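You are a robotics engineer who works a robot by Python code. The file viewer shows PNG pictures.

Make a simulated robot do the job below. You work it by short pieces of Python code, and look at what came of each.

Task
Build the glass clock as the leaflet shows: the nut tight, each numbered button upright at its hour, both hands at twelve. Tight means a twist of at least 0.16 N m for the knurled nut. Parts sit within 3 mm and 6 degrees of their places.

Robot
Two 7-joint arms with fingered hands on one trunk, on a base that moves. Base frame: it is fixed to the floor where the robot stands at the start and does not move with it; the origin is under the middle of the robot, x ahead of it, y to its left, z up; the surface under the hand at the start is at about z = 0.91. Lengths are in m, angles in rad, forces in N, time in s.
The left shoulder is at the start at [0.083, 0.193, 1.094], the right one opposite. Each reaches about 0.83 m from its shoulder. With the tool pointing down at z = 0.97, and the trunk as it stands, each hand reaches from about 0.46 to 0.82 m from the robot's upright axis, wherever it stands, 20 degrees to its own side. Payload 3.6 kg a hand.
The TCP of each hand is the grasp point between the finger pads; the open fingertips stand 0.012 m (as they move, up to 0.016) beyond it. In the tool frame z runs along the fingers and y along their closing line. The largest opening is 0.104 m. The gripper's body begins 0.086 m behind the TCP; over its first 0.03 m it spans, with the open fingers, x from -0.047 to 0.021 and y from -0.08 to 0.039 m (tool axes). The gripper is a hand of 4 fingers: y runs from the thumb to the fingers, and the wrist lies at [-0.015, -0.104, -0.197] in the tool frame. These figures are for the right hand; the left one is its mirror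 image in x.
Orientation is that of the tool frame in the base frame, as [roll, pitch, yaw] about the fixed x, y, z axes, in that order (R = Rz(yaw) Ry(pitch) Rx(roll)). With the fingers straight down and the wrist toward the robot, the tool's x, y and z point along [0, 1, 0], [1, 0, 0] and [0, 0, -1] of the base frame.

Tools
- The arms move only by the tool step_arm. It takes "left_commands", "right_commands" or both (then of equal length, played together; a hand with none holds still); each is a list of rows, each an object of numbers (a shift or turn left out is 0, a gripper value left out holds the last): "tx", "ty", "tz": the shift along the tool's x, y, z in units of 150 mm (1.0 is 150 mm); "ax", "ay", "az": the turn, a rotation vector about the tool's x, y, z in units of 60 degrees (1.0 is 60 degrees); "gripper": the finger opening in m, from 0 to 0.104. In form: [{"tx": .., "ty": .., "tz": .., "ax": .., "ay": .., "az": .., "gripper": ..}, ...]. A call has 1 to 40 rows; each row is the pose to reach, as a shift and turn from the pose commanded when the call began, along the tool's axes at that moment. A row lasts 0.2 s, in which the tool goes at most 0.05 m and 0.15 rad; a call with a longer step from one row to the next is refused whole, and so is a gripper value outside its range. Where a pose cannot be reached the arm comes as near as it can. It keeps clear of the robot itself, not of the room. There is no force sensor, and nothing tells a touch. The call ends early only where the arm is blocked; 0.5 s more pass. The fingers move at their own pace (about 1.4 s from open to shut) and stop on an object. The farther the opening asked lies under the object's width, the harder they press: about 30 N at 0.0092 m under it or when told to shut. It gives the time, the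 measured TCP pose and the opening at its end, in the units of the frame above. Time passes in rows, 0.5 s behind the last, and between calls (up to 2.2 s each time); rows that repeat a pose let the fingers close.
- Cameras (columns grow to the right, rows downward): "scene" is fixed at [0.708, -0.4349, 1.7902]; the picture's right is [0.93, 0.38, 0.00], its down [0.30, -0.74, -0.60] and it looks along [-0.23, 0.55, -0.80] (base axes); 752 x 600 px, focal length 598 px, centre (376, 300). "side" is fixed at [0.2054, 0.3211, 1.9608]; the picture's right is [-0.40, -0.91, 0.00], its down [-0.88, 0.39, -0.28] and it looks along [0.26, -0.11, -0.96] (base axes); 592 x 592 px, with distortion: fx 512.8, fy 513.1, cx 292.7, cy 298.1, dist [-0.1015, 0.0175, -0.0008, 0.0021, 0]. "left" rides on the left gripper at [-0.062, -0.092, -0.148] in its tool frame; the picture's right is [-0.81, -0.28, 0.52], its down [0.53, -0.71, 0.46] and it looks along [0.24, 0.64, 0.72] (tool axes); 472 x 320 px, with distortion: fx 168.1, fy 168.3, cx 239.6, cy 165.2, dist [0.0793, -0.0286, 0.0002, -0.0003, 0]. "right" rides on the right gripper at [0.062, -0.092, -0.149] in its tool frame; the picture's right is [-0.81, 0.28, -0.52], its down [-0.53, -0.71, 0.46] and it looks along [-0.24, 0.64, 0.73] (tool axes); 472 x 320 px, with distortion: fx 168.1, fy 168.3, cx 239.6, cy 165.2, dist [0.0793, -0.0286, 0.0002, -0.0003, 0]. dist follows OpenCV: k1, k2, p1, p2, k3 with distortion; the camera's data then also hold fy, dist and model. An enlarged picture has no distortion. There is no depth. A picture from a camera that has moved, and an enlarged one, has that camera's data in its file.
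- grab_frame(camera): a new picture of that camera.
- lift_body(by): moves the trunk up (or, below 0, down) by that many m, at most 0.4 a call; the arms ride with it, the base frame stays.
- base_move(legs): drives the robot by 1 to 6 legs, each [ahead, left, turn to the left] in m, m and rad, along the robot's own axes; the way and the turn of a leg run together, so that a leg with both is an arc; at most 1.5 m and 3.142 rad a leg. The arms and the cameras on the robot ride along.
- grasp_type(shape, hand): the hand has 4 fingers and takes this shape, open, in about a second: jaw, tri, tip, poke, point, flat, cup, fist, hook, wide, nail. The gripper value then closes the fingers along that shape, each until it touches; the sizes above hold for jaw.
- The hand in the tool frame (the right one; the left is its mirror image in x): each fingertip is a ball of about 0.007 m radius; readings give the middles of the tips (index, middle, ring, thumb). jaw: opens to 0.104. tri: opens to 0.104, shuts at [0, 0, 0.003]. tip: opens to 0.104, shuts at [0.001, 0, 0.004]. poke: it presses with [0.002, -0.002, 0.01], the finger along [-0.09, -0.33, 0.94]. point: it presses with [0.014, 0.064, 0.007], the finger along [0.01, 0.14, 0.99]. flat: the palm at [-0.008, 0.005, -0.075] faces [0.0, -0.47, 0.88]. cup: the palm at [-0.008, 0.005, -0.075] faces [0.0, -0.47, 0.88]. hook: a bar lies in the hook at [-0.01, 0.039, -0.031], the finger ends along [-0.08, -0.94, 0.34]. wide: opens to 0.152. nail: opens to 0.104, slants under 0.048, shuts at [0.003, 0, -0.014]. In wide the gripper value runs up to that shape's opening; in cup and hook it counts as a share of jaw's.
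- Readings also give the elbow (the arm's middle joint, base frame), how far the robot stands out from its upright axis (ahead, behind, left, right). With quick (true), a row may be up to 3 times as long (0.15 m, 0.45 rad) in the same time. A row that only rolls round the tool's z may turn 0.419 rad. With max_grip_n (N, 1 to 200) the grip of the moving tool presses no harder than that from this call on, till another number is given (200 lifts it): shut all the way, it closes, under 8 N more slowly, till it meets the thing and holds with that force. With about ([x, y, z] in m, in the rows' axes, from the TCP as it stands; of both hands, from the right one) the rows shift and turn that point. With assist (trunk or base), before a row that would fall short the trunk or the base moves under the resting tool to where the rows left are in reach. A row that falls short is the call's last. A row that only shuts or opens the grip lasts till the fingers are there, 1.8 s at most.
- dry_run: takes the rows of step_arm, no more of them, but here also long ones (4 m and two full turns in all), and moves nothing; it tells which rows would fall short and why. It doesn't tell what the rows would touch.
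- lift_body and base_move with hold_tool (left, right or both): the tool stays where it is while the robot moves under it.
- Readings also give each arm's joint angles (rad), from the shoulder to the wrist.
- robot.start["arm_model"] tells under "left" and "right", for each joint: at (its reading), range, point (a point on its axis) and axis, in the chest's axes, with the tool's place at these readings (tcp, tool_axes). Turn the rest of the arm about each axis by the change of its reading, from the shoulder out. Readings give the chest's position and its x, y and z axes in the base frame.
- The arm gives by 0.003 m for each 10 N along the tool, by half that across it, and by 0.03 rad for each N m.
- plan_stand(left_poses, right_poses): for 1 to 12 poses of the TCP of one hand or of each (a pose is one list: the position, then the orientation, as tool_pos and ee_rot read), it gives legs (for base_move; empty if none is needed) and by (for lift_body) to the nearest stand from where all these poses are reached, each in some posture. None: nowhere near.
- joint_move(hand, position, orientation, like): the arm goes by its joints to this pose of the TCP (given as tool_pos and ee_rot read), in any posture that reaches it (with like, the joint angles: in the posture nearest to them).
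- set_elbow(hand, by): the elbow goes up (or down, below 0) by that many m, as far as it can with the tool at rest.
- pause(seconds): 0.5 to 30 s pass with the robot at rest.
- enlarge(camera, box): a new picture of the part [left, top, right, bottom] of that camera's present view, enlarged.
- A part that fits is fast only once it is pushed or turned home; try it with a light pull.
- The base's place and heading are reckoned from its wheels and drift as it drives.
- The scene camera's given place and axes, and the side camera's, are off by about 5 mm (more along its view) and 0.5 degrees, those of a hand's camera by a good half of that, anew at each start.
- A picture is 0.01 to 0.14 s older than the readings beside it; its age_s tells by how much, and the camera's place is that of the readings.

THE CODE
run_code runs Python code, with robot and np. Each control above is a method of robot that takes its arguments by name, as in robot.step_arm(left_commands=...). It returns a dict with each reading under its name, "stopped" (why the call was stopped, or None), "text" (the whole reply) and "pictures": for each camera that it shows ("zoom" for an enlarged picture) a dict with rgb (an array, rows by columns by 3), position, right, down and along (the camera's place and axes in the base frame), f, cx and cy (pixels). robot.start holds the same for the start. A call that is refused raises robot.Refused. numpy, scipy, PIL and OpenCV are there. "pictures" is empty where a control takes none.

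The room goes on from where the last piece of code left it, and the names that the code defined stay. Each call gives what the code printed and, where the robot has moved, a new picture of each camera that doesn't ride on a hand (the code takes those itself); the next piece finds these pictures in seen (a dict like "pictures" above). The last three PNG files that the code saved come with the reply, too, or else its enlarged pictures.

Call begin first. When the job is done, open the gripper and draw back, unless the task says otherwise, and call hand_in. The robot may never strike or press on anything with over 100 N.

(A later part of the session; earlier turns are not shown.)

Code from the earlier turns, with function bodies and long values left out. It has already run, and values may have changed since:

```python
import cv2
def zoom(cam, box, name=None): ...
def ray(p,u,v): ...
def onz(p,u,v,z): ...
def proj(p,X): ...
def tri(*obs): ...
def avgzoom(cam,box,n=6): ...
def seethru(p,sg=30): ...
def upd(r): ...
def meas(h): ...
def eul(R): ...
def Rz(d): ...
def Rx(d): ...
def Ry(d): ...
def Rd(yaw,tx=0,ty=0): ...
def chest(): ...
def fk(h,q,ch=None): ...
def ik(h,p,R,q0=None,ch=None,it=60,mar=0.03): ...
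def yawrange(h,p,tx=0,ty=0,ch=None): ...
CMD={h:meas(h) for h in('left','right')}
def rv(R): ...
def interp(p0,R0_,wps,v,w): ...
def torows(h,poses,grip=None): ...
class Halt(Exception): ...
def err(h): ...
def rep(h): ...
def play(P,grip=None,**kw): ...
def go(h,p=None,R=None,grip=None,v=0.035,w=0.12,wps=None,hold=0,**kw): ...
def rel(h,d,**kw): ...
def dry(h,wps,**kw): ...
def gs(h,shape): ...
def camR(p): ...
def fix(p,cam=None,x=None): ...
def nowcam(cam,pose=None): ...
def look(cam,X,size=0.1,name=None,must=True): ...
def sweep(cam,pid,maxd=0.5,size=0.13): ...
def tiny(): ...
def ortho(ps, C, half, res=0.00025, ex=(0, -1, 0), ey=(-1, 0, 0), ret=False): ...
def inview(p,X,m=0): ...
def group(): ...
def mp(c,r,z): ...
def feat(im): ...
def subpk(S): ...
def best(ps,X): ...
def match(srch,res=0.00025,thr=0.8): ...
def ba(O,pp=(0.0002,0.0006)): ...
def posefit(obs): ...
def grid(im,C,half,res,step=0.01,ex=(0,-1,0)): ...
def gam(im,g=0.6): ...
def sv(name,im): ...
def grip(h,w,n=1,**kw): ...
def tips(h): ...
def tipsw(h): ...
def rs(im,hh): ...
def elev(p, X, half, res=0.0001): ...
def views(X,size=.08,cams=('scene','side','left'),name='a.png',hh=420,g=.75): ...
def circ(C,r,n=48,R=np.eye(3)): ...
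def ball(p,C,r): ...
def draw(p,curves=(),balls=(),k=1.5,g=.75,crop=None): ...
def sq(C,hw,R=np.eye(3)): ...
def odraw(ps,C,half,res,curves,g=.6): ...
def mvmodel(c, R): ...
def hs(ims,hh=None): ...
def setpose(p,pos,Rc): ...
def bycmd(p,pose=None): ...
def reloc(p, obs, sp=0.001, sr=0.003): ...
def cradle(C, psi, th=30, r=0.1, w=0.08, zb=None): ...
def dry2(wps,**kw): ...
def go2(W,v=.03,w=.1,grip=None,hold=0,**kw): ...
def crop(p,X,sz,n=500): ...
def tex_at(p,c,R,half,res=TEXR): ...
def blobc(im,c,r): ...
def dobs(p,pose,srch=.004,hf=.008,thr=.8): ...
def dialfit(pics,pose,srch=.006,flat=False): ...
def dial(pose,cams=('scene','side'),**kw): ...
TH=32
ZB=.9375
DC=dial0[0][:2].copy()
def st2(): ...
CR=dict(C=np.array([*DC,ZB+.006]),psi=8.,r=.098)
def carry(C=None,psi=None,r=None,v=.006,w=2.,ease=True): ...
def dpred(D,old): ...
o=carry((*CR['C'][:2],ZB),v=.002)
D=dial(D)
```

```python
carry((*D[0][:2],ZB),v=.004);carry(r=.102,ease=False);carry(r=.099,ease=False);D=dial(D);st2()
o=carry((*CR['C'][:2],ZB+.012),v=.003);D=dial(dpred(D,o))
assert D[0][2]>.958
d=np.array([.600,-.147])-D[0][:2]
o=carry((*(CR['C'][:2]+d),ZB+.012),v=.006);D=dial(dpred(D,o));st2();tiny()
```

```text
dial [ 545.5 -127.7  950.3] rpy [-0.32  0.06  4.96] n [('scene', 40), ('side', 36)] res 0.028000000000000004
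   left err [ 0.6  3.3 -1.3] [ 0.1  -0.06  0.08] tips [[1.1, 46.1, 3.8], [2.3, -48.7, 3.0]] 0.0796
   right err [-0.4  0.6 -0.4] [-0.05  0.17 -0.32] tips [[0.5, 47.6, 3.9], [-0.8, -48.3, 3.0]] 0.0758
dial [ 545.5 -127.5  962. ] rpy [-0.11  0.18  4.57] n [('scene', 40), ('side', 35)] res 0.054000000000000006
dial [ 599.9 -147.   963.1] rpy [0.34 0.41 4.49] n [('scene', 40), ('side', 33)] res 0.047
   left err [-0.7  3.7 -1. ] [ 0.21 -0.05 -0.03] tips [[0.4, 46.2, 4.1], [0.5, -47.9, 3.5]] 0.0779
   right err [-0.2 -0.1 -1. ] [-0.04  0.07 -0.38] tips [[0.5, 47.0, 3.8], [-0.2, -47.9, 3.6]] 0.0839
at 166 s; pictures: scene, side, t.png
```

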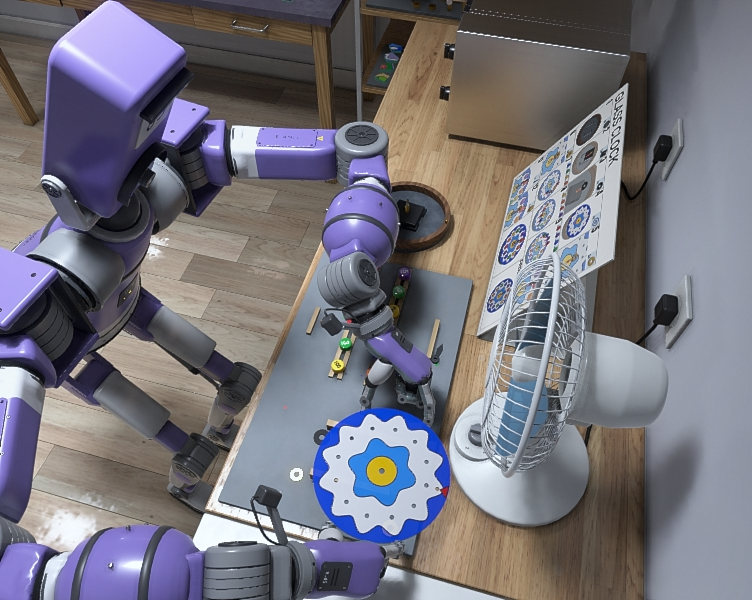

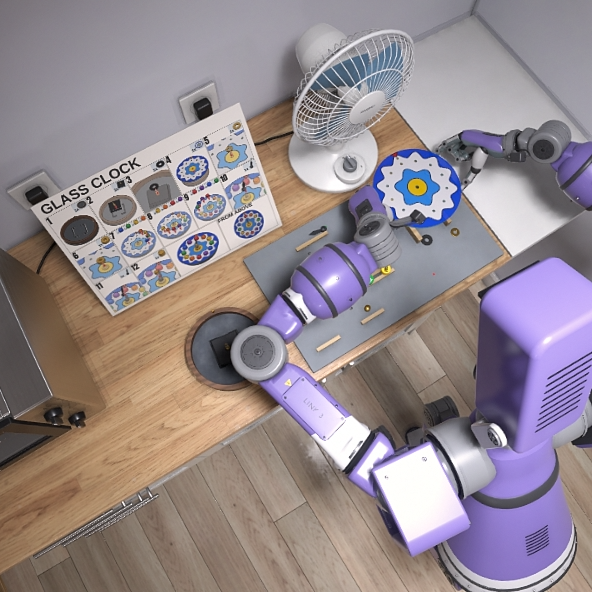

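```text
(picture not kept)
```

```python
o=carry((*CR['C'][:2],ZB-.0005),v=.002);D=dial(dpred(D,o))
carry(r=.103,ease=False);D=dial(D)
carry(r=.111,ease=False);D=dial(D)
carry((*CR['C'][:2],.99),v=.012)
go2({'left':(np.array([.48,.22,1.06]),Rd(0)),'right':(np.array([.43,-.30,1.06]),Rd(0))})
D=dial(D)
C=(.485,-.14,.928)
pw=[look(c,C,.12) for c in('scene','side','right')]
sv('a.png',hs([gam(grid(ortho(p,C,.065,.00025),C,.065,.00025,.01),.8) for p in pw]))
```

```text
dial [ 600.6 -147.4  950.4] rpy [-0.03  0.93  4.79] n [('scene', 40), ('side', 34)] res 0.051000000000000004
dial [ 600.9 -147.5  950.8] rpy [-0.05  1.27  3.89] n [('scene', 40), ('side', 34)] res 0.051000000000000004
dial [ 600.4 -147.3  950.1] rpy [-0.02  0.08  3.33] n [('scene', 40), ('side', 37)] res 0.033
dial [ 600.4 -147.3  950.1] rpy [0.02 0.11 3.33] n [('scene', 40), ('side', 38)] res 0.05500000000000001
at 174 s; pictures: scene, side, a.png
```

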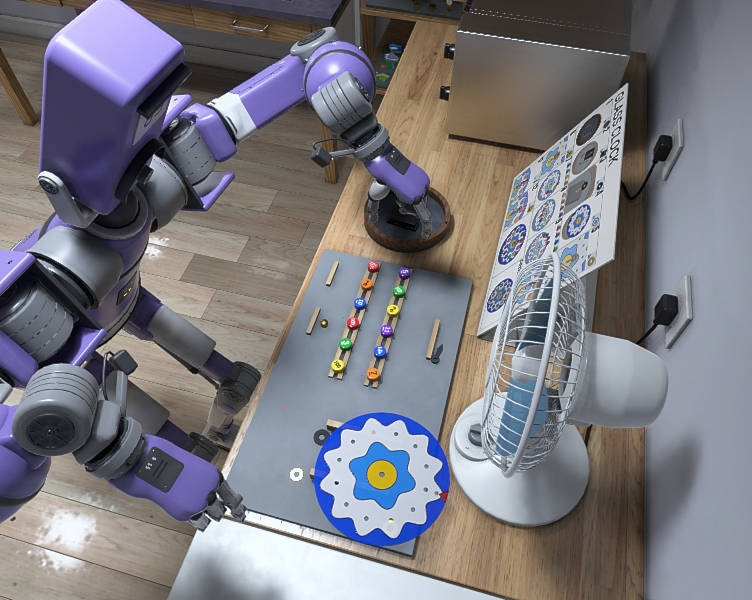

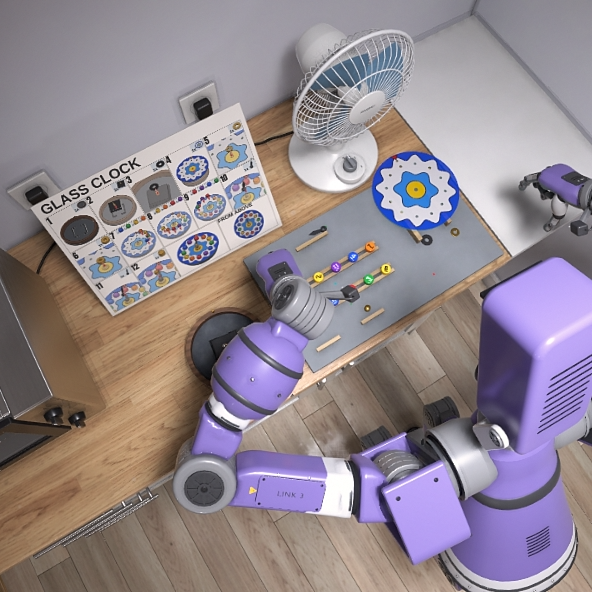

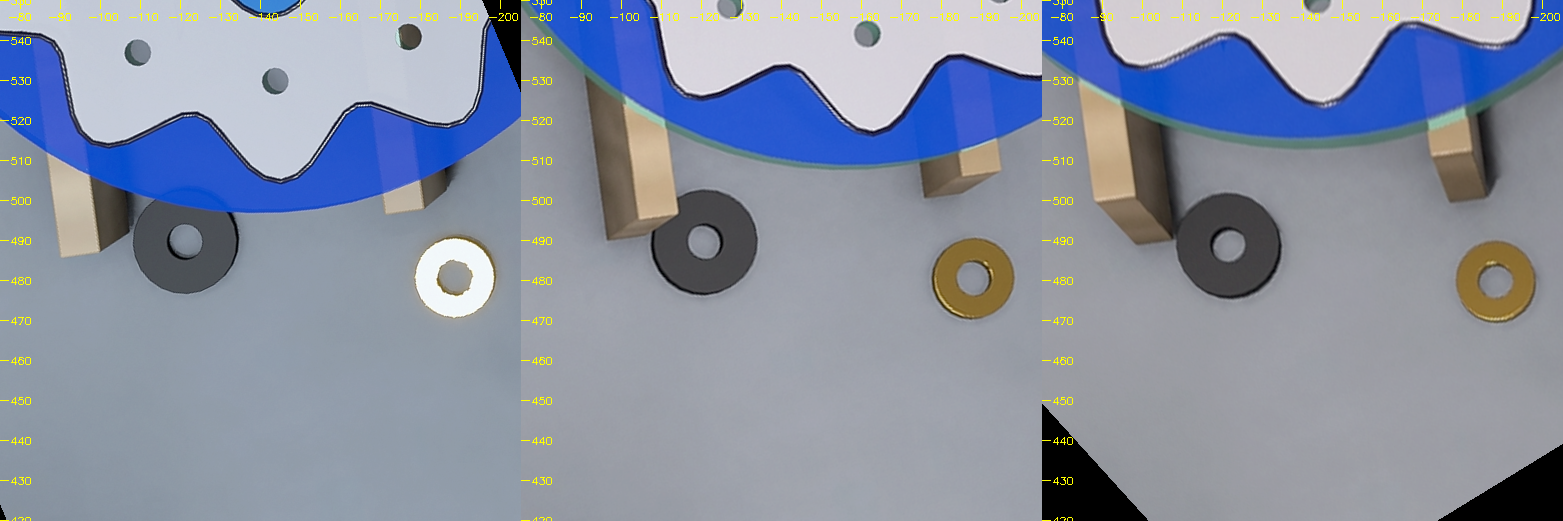

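```python
gs('left','poke');print(tips('left'))
RW=np.array([.4898,-.1212])
Rp=Rd(-20,-24);tp=tips('left')[0]
print(Rp@np.array([.09,-.33,.94]))
def tipto(h,X,R,tp,**kw): return go(h,np.array(X,float)-R@tp,R,**kw)
print(dry('left',[(np.array([*RW,1.0])-Rp@tp,Rp),(np.array([*RW,.934])-Rp@tp,Rp),(np.array([.445,-.125,.934])-Rp@tp,Rp)]))
go('right',(.42,-.36,1.05),Rd(25))
tipto('left',(RW[0]-.015,RW[1],1.0),Rp,tp);tipto('left',(RW[0]-.015,RW[1],.955),Rp,tp,v=.015);tipto('left',(RW[0]-.002,RW[1],.942),Rp,tp,v=.005);rep('left');print(tipsw('left'))
X=np.array([*RW,.94])
sv('a.png',hs([draw(look(c,X,.07),[circ((*RW,.928),.013)],balls=tipsw('left')[:1],crop=(X,.08)) for c in('scene','left','right')]))
```

```text
[[-0.0021  0.0039  0.004 ]
 [ 0.0091 -0.0036 -0.0428]
 [ 0.025  -0.0071 -0.0496]
 [-0.013   0.0015 -0.0397]]
[ 0.1068  0.0569 -0.993 ]
every row is in reach
left fingertips at the last pose, as now bent (base frame): [[0.445, -0.124, 0.934], [0.425, -0.105, 0.973], [0.424, -0.087, 0.98], [0.422, -0.126, 0.972]]
left at [ 0.4839 -0.1171  0.9433] err mm [ 0.3  0.4 -0.8] deg [-0.05  0.04  0.02] w 0.0 q [ 2.23  0.23 -1.72  2.15  0.5  -1.49  1.7 ] chest z 1.1114
[[ 0.4841 -0.1215  0.9412]
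 [ 0.4648 -0.1015  0.9843]
 [ 0.4656 -0.0844  0.9915]
 [ 0.4625 -0.1164  0.9798]]
at 181 s; pictures: scene, side, a.png
```

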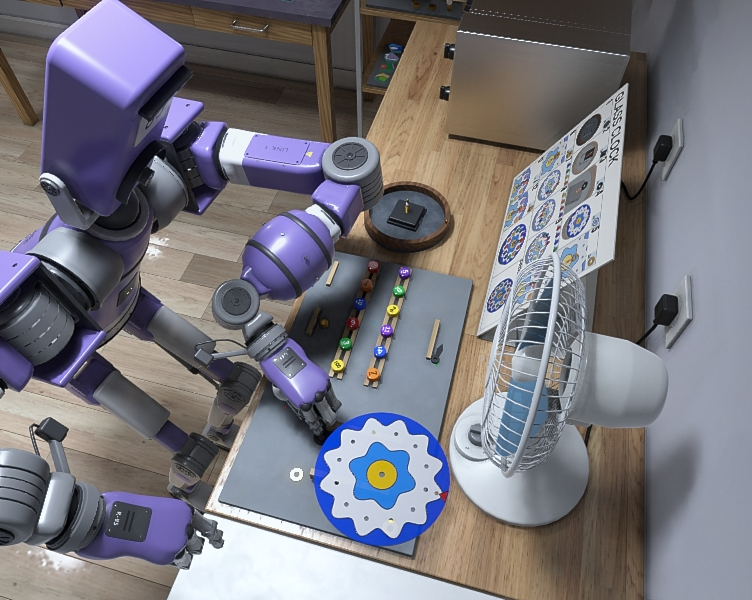

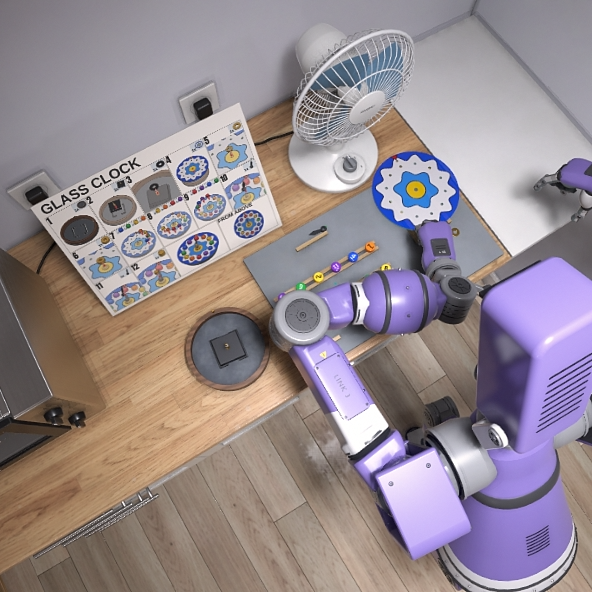

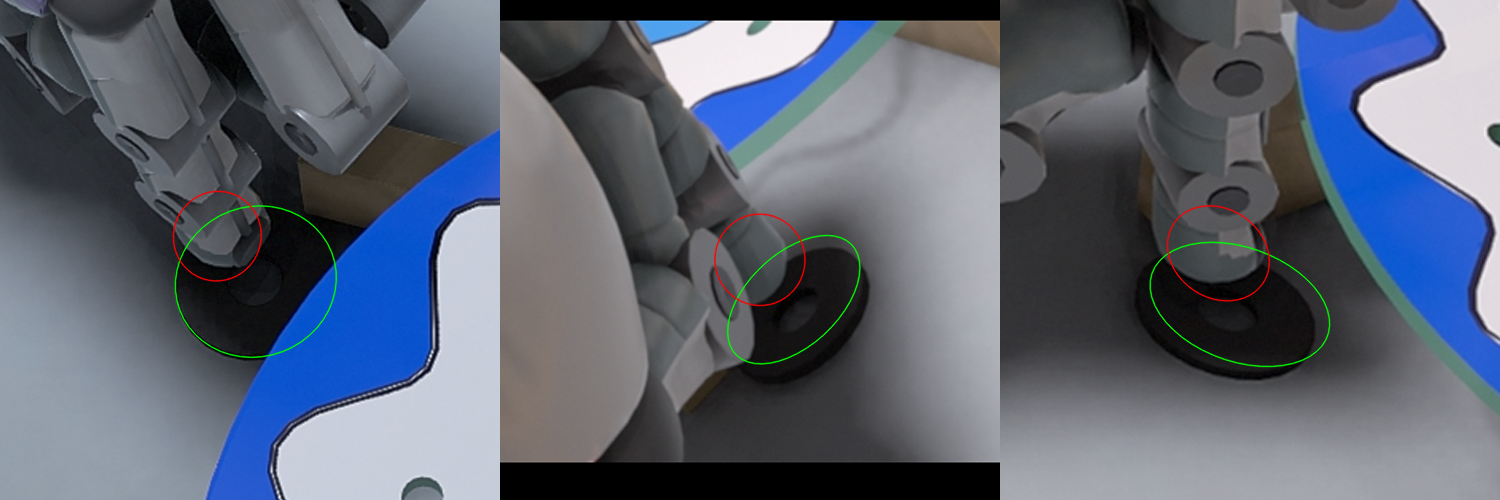

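```python
rel('left',(.0048,-.001,0),v=.003);rel('left',(0,0,-.0095),v=.002);rep('left');print(tipsw('left')[0],tips('left')[0])
def tri3(X,curves=(),balls=(),cams=('scene','left','right'),sz=.08,g=.6):
    return hs([draw(look(c,X,sz*.9),curves,balls,crop=(X,sz),g=g) for c in cams])
i1=tri3(np.array([*RW,.935]))
rel('left',(-.012,-.001,0),v=.002);rep('left');print(tipsw('left')[0],tips('left')[0])
i2=tri3(np.array([*RW,.935]))
sv('a.png',np.vstack([i1,i2]))
```

```text
left at [ 0.4887 -0.1171  0.9328] err mm [ 0.3  1.4 -1.8] deg [-0.05  0.04 -0.04] w 0.0 q [ 2.2   0.23 -1.73  2.13  0.48 -1.47  1.7 ] chest z 1.1114
[ 0.4889 -0.1225  0.9317] [-0.0036  0.0005  0.0034]
left at [ 0.4755 -0.1171  0.9345] err mm [-0.9  2.4 -0.1] deg [0.01 0.02 0.02] w 0.0 q [ 2.2   0.22 -1.74  2.16  0.47 -1.51  1.72] chest z 1.117
[ 0.4769 -0.1235  0.9317] [-0.0036  0.0005  0.0034]
at 185 s; pictures: scene, side, a.png
```

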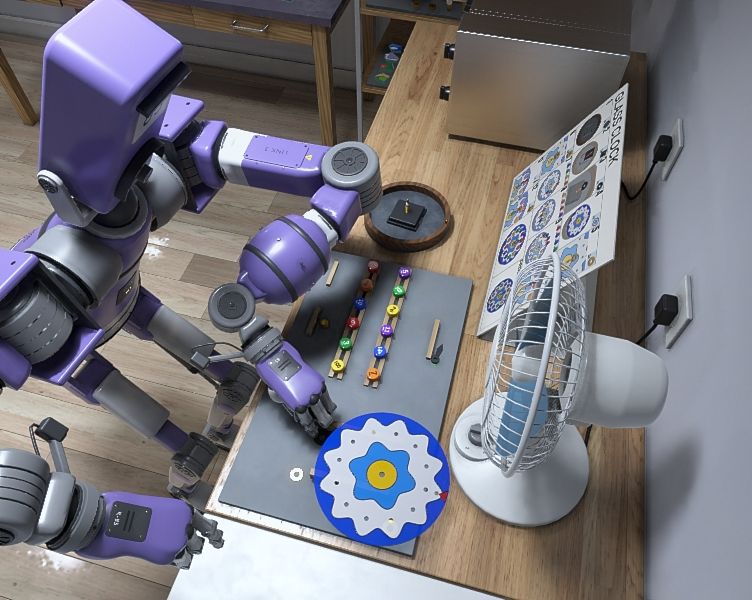

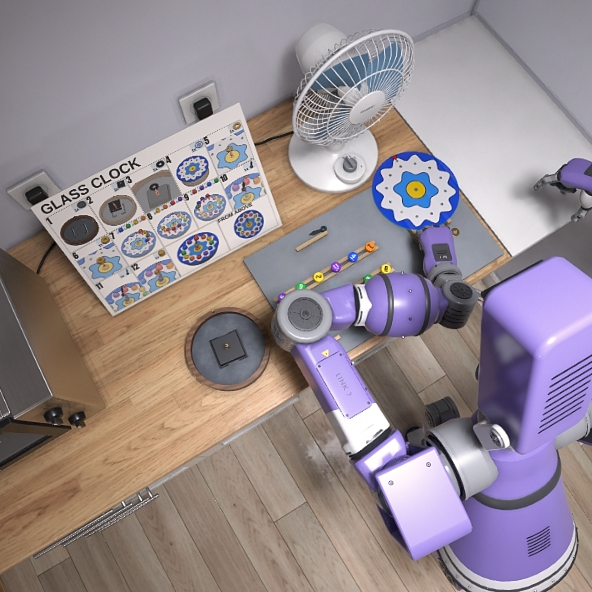

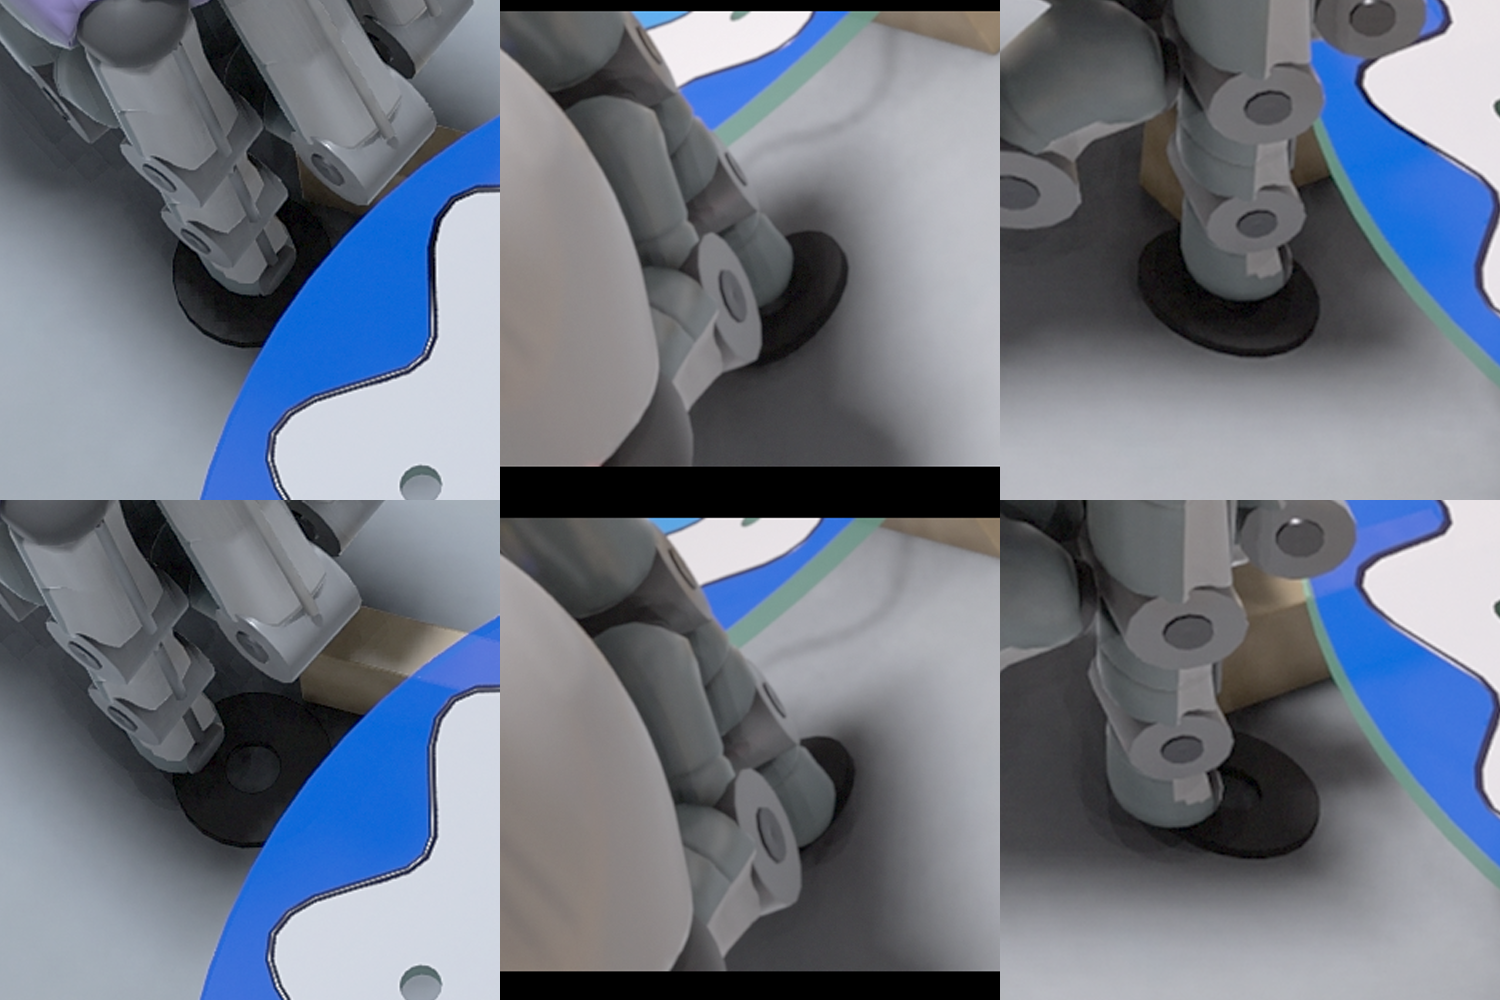

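```python
def track(p0,p1,X,hf=14,s=40):
    u,v=np.round(proj(p0,X)[0]).astype(int);a_=feat(p0['rgb']);b_=feat(p1['rgb'])
    S=cv2.matchTemplate(b_[max(v-hf-s,0):v+hf+s+1,max(u-hf-s,0):u+hf+s+1],a_[v-hf:v+hf+1,u-hf:u+hf+1],cv2.TM_CCOEFF_NORMED);x,y,m=subpk(S)
    k=((X-p0['position'])@p0['along'])/p0['f']*1000
    return np.array([x+max(u-hf-s,0)+hf-u,y+max(v-hf-s,0)+hf-v])*k,m
rel('left',(-.012,0,0),v=.004)
X=tipsw('left')[0]+[0,0,.004];p0=look('right',X,.06)
for i in range(7):
    rel('left',(0,0,-.001),v=.001);p1=look('right',X,.06);d,m=track(p0,p1,X,30)
    print(i+1,tipsw('left')[0][2].round(4),d.round(2),round(m,2),err('left')[0].round(1),(tips('left')[0]*1000).round(1))
    if i and np.linalg.norm(d-dl)<.3 : break
    dl=d
sv('a.png',tri3(X))
```

```text
1 0.9307 [-0.18  0.15] 0.98 [-0.   0.3  0. ] [-3.6  0.5  3.4]
2 0.9297 [-0.28  1.21] 0.99 [-0.6  1.6  0.8] [-3.6  0.5  3.4]
3 0.9287 [-0.33  1.93] 0.98 [-0.6  0.2 -0.6] [-3.6  0.5  3.4]
4 0.9277 [-0.31  2.39] 0.97 [-0.3  0.5 -0.2] [-3.6  0.5  3.4]
5 0.927 [-1.67  2.5 ] 0.89 [-0.3  0.3  0.6] [-2.5 -0.2  2.7]
6 0.9263 [0.83 2.39] 0.94 [-0.7  0.4  1.4] [-1.6  1.1  3. ]
7 0.9253 [0.87 2.41] 0.94 [-0.3  0.3  2.5] [-1.6  1.1  3. ]
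at 190 s; pictures: scene, side, a.png
```

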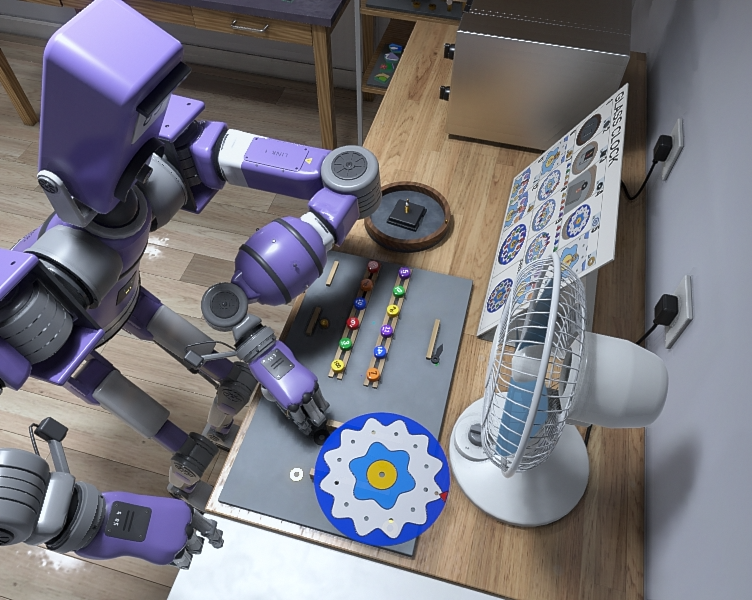

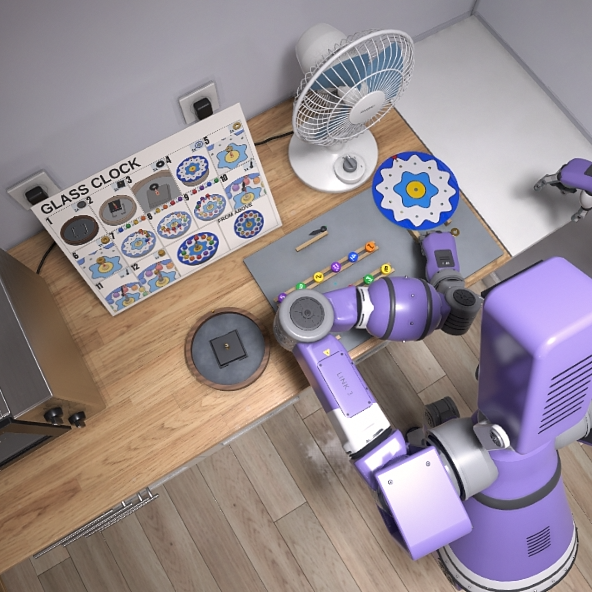

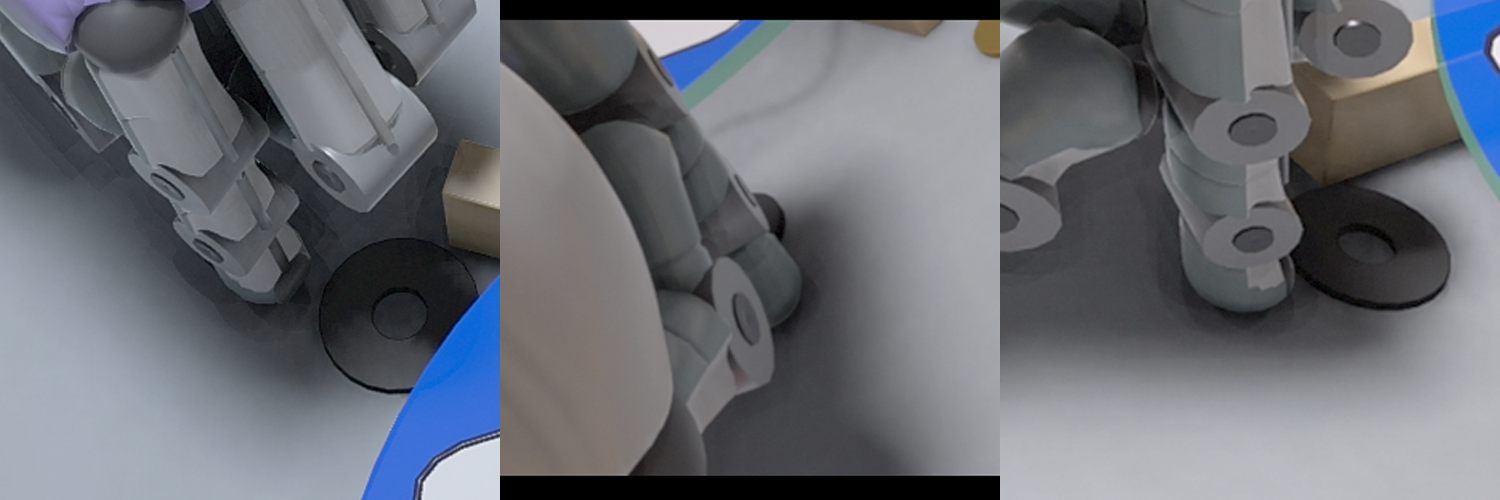

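```python
tp=np.array([-.0036,.0005,.0034])
tipto('left',(.4649,-.1235,.936),Rp,tp,v=.004);tipto('left',(.4885,-.1225,.936),Rp,tp,v=.006);tipto('left',(.4885,-.1225,.9283),Rp,tp,v=.002);rep('left');print(tips('left')[0])
i1=tri3(np.array([*RW,.935]))
rel('left',(-.012,-.001,0),v=.002);rep('left');print(tips('left')[0])
i2=tri3(np.array([*RW,.935]))
sv('a.png',np.vstack([i1,i2]))
```

```text
left at [ 0.4879 -0.1181  0.931 ] err mm [-0.1  0.4 -0.2] deg [-0.16 -0.11 -0.04] w 0.0 q [ 2.18  0.23 -1.74  2.13  0.45 -1.47  1.7 ] chest z 1.1176
[-0.0016  0.0011  0.003 ]
left at [ 0.4759 -0.1178  0.9319] err mm [-0.1  1.7  0.7] deg [-0.16 -0.11 -0.04] w 0.0 q [ 2.22  0.22 -1.74  2.16  0.48 -1.51  1.73] chest z 1.1082
[-0.0014  0.0025  0.0042]
at 195 s; pictures: scene, side, a.png
```

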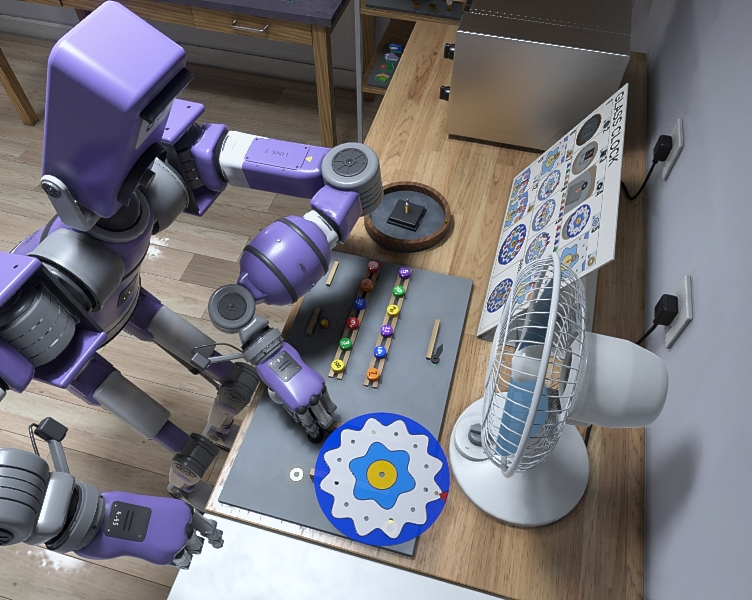

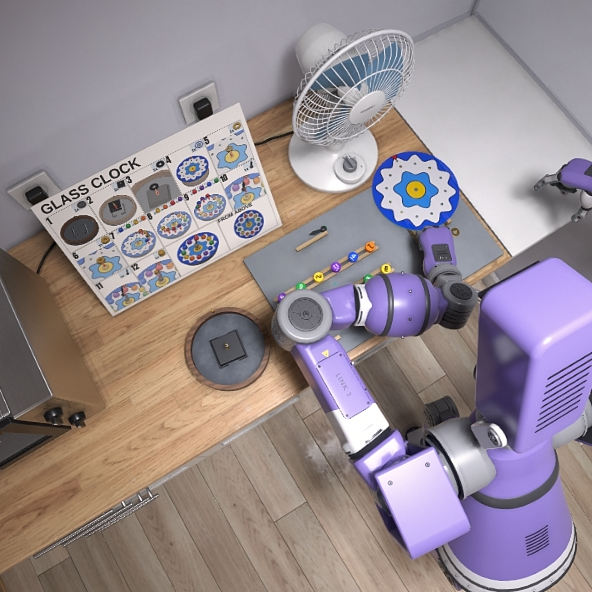

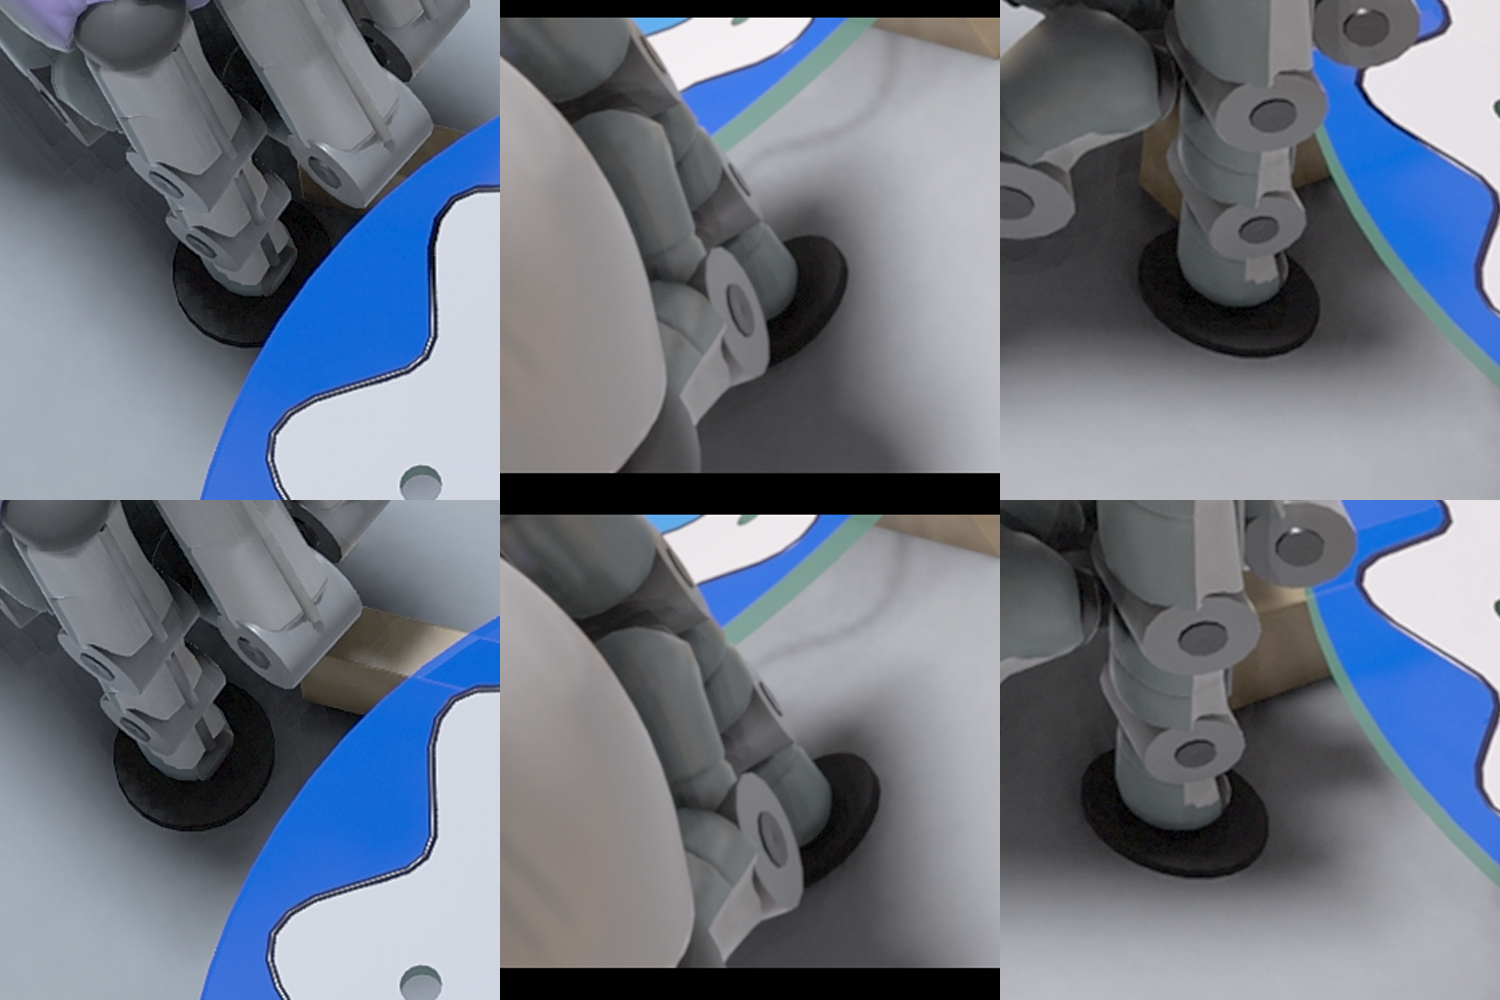

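```python
print(dry('left',[(np.array([.432,-.105,.9283])-Rp@tp,Rp),(np.array([.432,-.105,.98])-Rp@tp,Rp),((.433,-.105,.98),Rd(-55)),((.433,-.105,.915),Rd(-55))]))
tipto('left',(.432,-.110,.9283),Rp,tp,v=.004);rep('left')
rel('left',(0,0,.01),v=.003);rel('left',(0,0,.06),v=.02)
gs('left','nail');grip('left',.038,max_grip_n=5);grip('left',.038)
go('left',(.44,-.105,.985),Rd(-55));rep('left');print(tips('left'))
C=(.435,-.11,.928)
pw=[look(c,C,.08) for c in('scene','left','right')]
sv('a.png',hs([gam(grid(ortho(p,C,.04,.00016),C,.04,.00016,.01),.7) for p in pw]))
```

```text
every row is in reach
left fingertips at the last pose, as now bent (base frame): [[0.432, -0.106, 0.912], [0.438, -0.095, 0.962], [0.449, -0.084, 0.97], [0.426, -0.105, 0.956]]
left at [ 0.432  -0.1046  0.9327] err mm [0.5 1.4 1.5] deg [-0.16 -0.11 -0.04] w 0.0 q [ 2.22  0.21 -1.74  2.32  0.48 -1.66  1.8 ] chest z 1.1082
left at [ 0.4404 -0.1043  0.9861] err mm [0.4 0.7 1.1] deg [-0.14 -0.16 -0.22] w 0.0375 q [ 2.31  0.37 -1.48  1.98  1.36 -1.15  0.74] chest z 1.1125
[[-0.0023  0.0264 -0.014 ]
 [ 0.0088 -0.0043 -0.0469]
 [ 0.0253 -0.0065 -0.0555]
 [-0.0008 -0.0271 -0.0149]]
at 205 s; pictures: scene, side, a.png
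```

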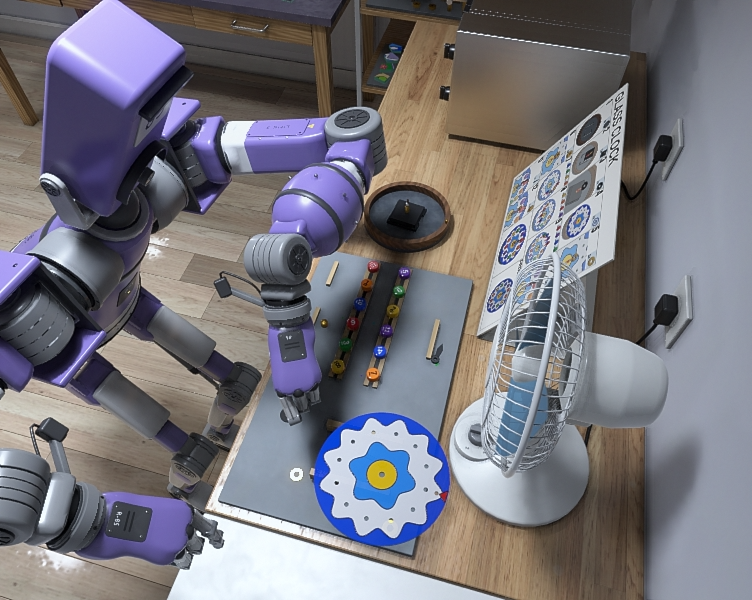

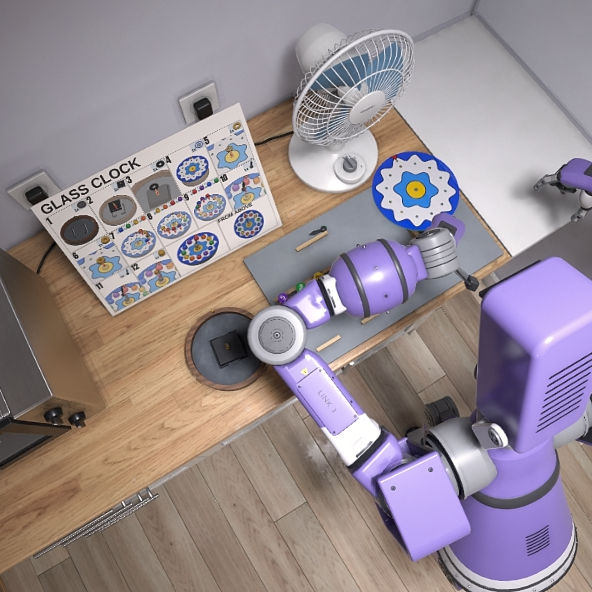

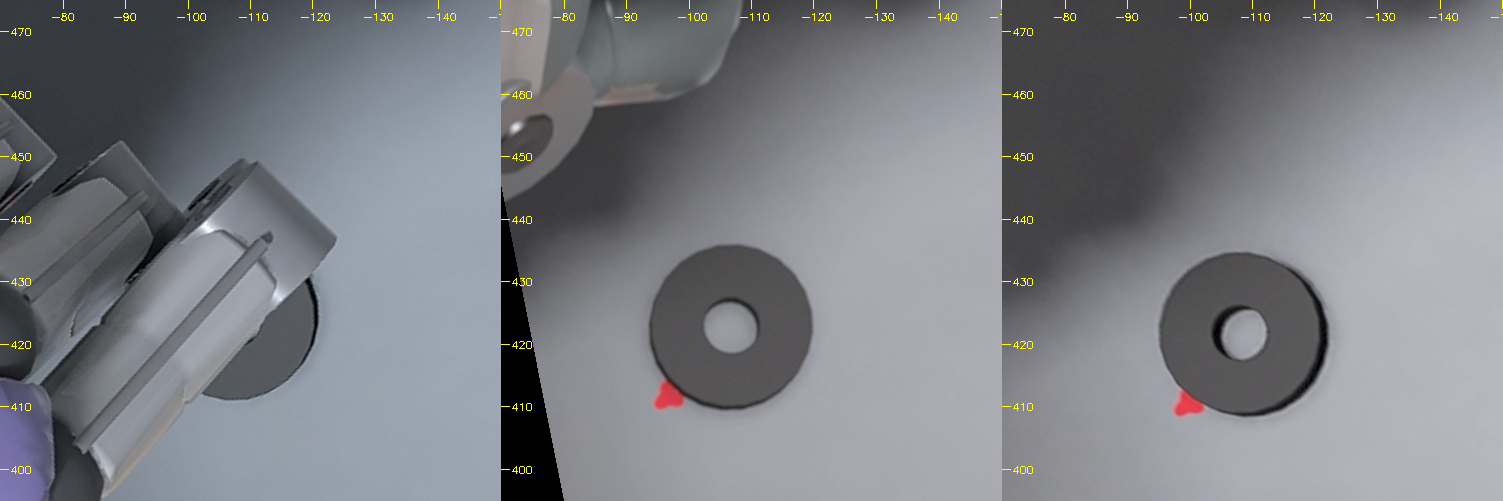

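```python
RW=np.array([.4243,-.1078])
def mid(h): return tips(h)[[0,3]].mean(0)
tp=np.array([-.0018,-.0003,-.0145]);Rn=Rd(-55)
tipto('left',(*RW,.96),Rn,tp);tipto('left',(RW[0],RW[1]-.001,.937),Rn,tp,v=.008);rep('left');print(tipsw('left')[[0,3]])
X=np.array([*RW,.932])
sv('a.png',tri3(X,balls=tipsw('left')[[0,3]],sz=.09))
```

```text
left at [ 0.4243 -0.1076  0.9226] err mm [-1.6  0.4  0.1] deg [-0.22 -0.15  0.07] w 0.0375 q [ 2.23  0.36 -1.58  2.06  1.18 -1.09  0.85] chest z 1.1069
[[ 0.4392 -0.131   0.9365]
 [ 0.4097 -0.0863  0.9374]]
at 207 s; pictures: scene, side, a.png
```

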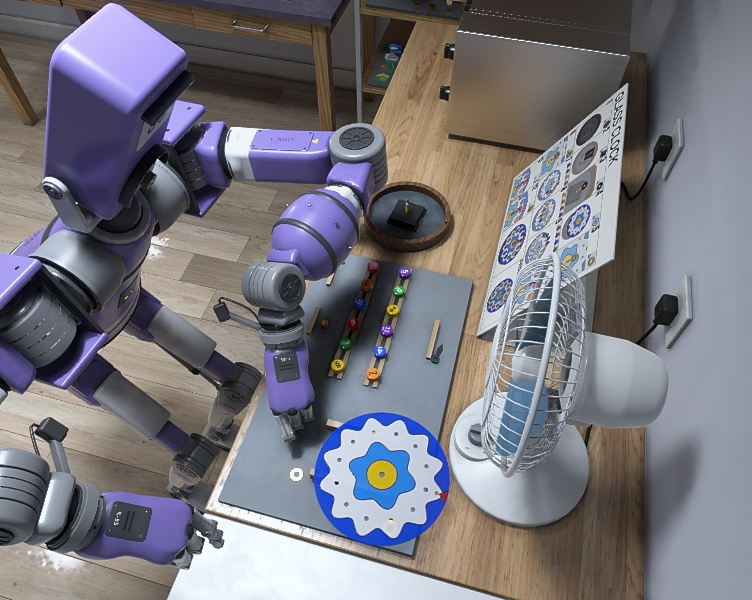

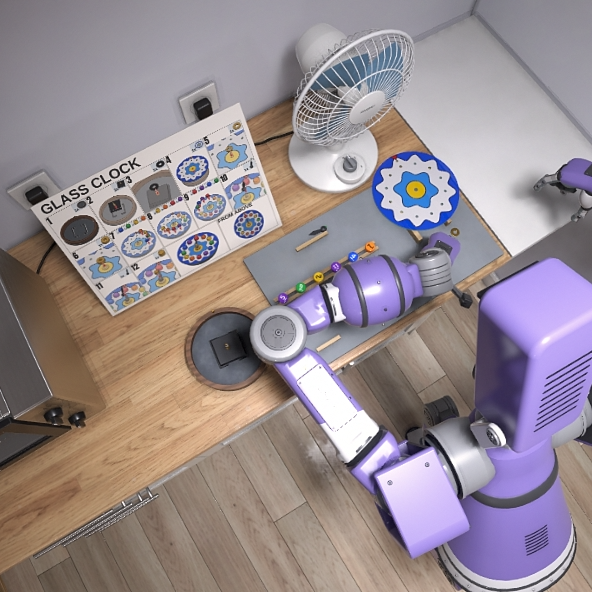

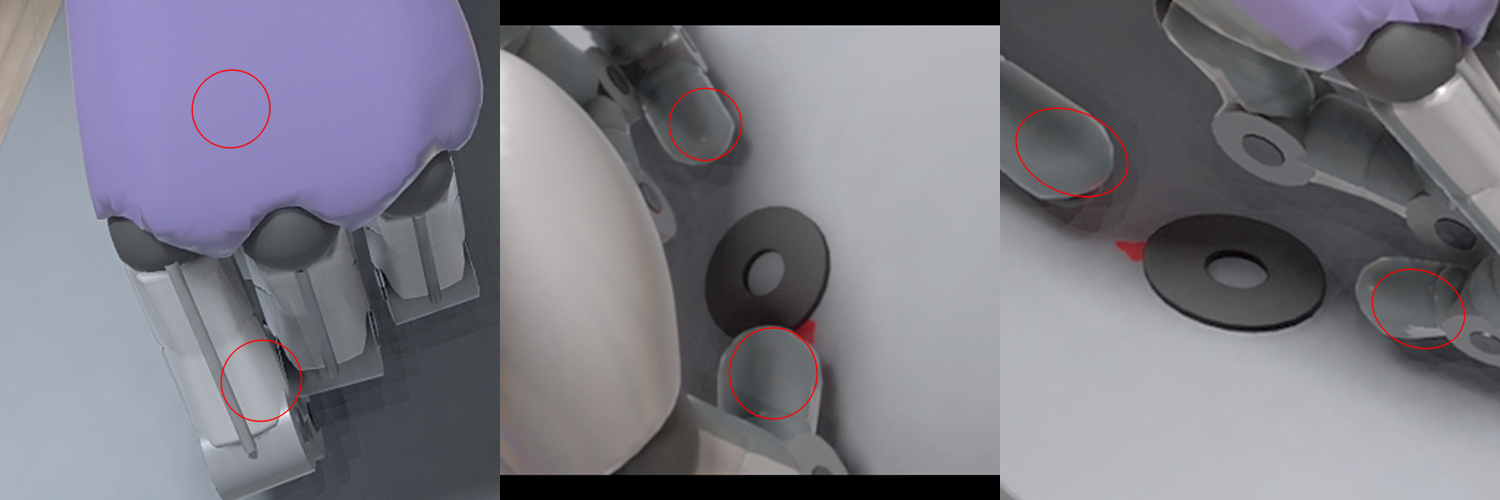

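```python
T0=tips('left').copy();Xs=tipsw('left')[[0,3]];p0=look('right',X,.08)
for i in range(9):
    rel('left',(0,0,-.001),v=.001);p1=look('right',X,.08)
    print(i+1,round(CMD['left'][0][2],4),[track(p0,p1,x,16,40)[0].round(2) for x in Xs],err('left')[0].round(1),((tips('left')-T0)[[0,3]]*1000).round(1).tolist())
    if np.abs(tips('left')-T0)[[0,3]].max(1).min()>.0004: break
sv('a.png',tri3(X,cams=('left','right'),sz=.09))
```

```text
1 0.9215 [array([0.51, 0.27]), array([0.8, 0.5])] [-0.1  0.9  0.1] [[0.0, 0.0, 0.0], [0.0, 0.0, 0.0]]
2 0.9205 [array([0.71, 0.55]), array([1.09, 0.86])] [1.8 1.5 0.5] [[0.0, 0.0, 0.0], [0.0, 0.0, 0.0]]
3 0.9195 [array([0.68, 1.3 ]), array([1.07, 1.59])] [-0.9  0.9 -0. ] [[0.0, 0.0, 0.0], [0.0, 0.0, 0.0]]
4 0.9185 [array([0.76, 1.97]), array([1.42, 2.52])] [0.8 0.4 0.3] [[0.0, 0.0, 0.0], [0.0, 0.0, 0.0]]
5 0.9175 [array([0.8 , 2.62]), array([1.54, 3.34])] [ 0.5  0.3 -0.6] [[0.0, 0.0, 0.0], [0.0, 0.0, 0.0]]
6 0.9165 [array([0.87, 3.25]), array([1.5 , 4.01])] [-0.1  1.3  0.7] [[0.0, 0.0, 0.0], [0.0, 0.0, 0.0]]
7 0.9155 [array([0.96, 3.83]), array([1.72, 4.91])] [-0.3  0.7  1. ] [[0.0, 0.0, 0.0], [0.0, 0.0, 0.0]]
8 0.9145 [array([1.04, 3.88]), array([1.77, 4.99])] [-0.3  0.6  1.9] [[0.0, 0.0, 0.0], [0.0, 0.0, 0.0]]
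9 0.9135 [array([1.24, 4.02]), array([1.67, 5.32])] [-0.5  0.4  0.6] [[0.6, -0.4, -1.0], [-1.6, 0.1, -1.7]]
at 212 s; pictures: scene, side, a.png
```

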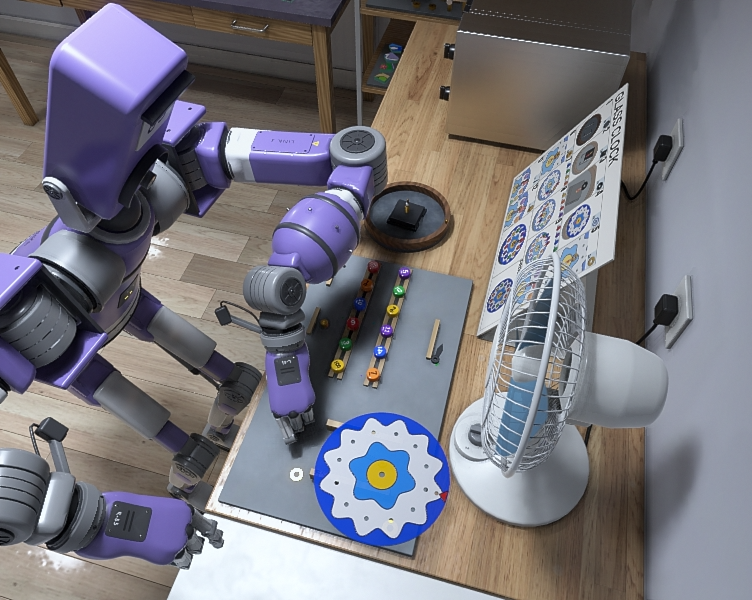

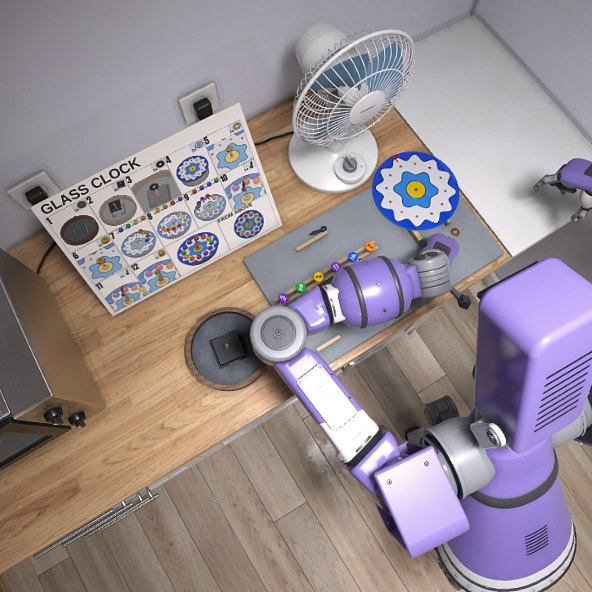

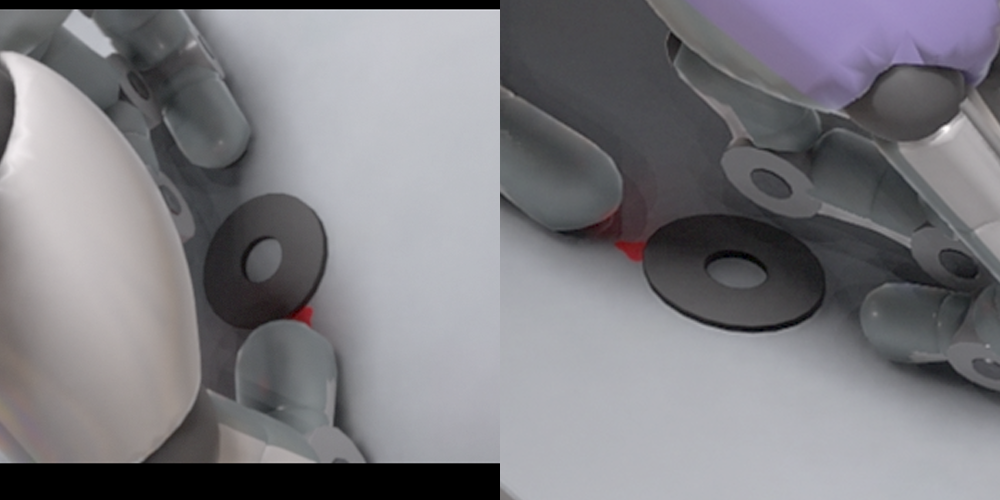

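```python
rel('left',(0,0,.0008),v=.001)
grip('left',0,max_grip_n=5);rep('left');print(tips('left')[[0,3]])
i1=tri3(X,cams=('left','right'),sz=.07)
rel('left',(0,0,.024),v=.008);rep('left');print(tips('left')[[0,3]])
i2=tri3(X+[0,0,.024],cams=('left','right'),sz=.07)
sv('a.png',np.vstack([i1,i2]))
```

```text
left at [ 0.4263 -0.1074  0.9166] err mm [0.4 0.6 2.3] deg [-0.31 -0.22  0.07] w 0.0201 q [ 2.22  0.36 -1.59  2.06  1.16 -1.09  0.86] chest z 1.1069
[[-0.0031  0.0157 -0.0131]
 [-0.0018 -0.0205 -0.0138]]
left at [ 0.4263 -0.1077  0.9391] err mm [0.4 0.3 0.8] deg [-0.22 -0.15  0.07] w 0.0191 q [ 2.25  0.37 -1.54  2.05  1.22 -1.11  0.83] chest z 1.1069
[[-0.0031  0.0157 -0.0131]
 [-0.0031 -0.0195 -0.0142]]
at 214 s; pictures: scene, side, a.png
```

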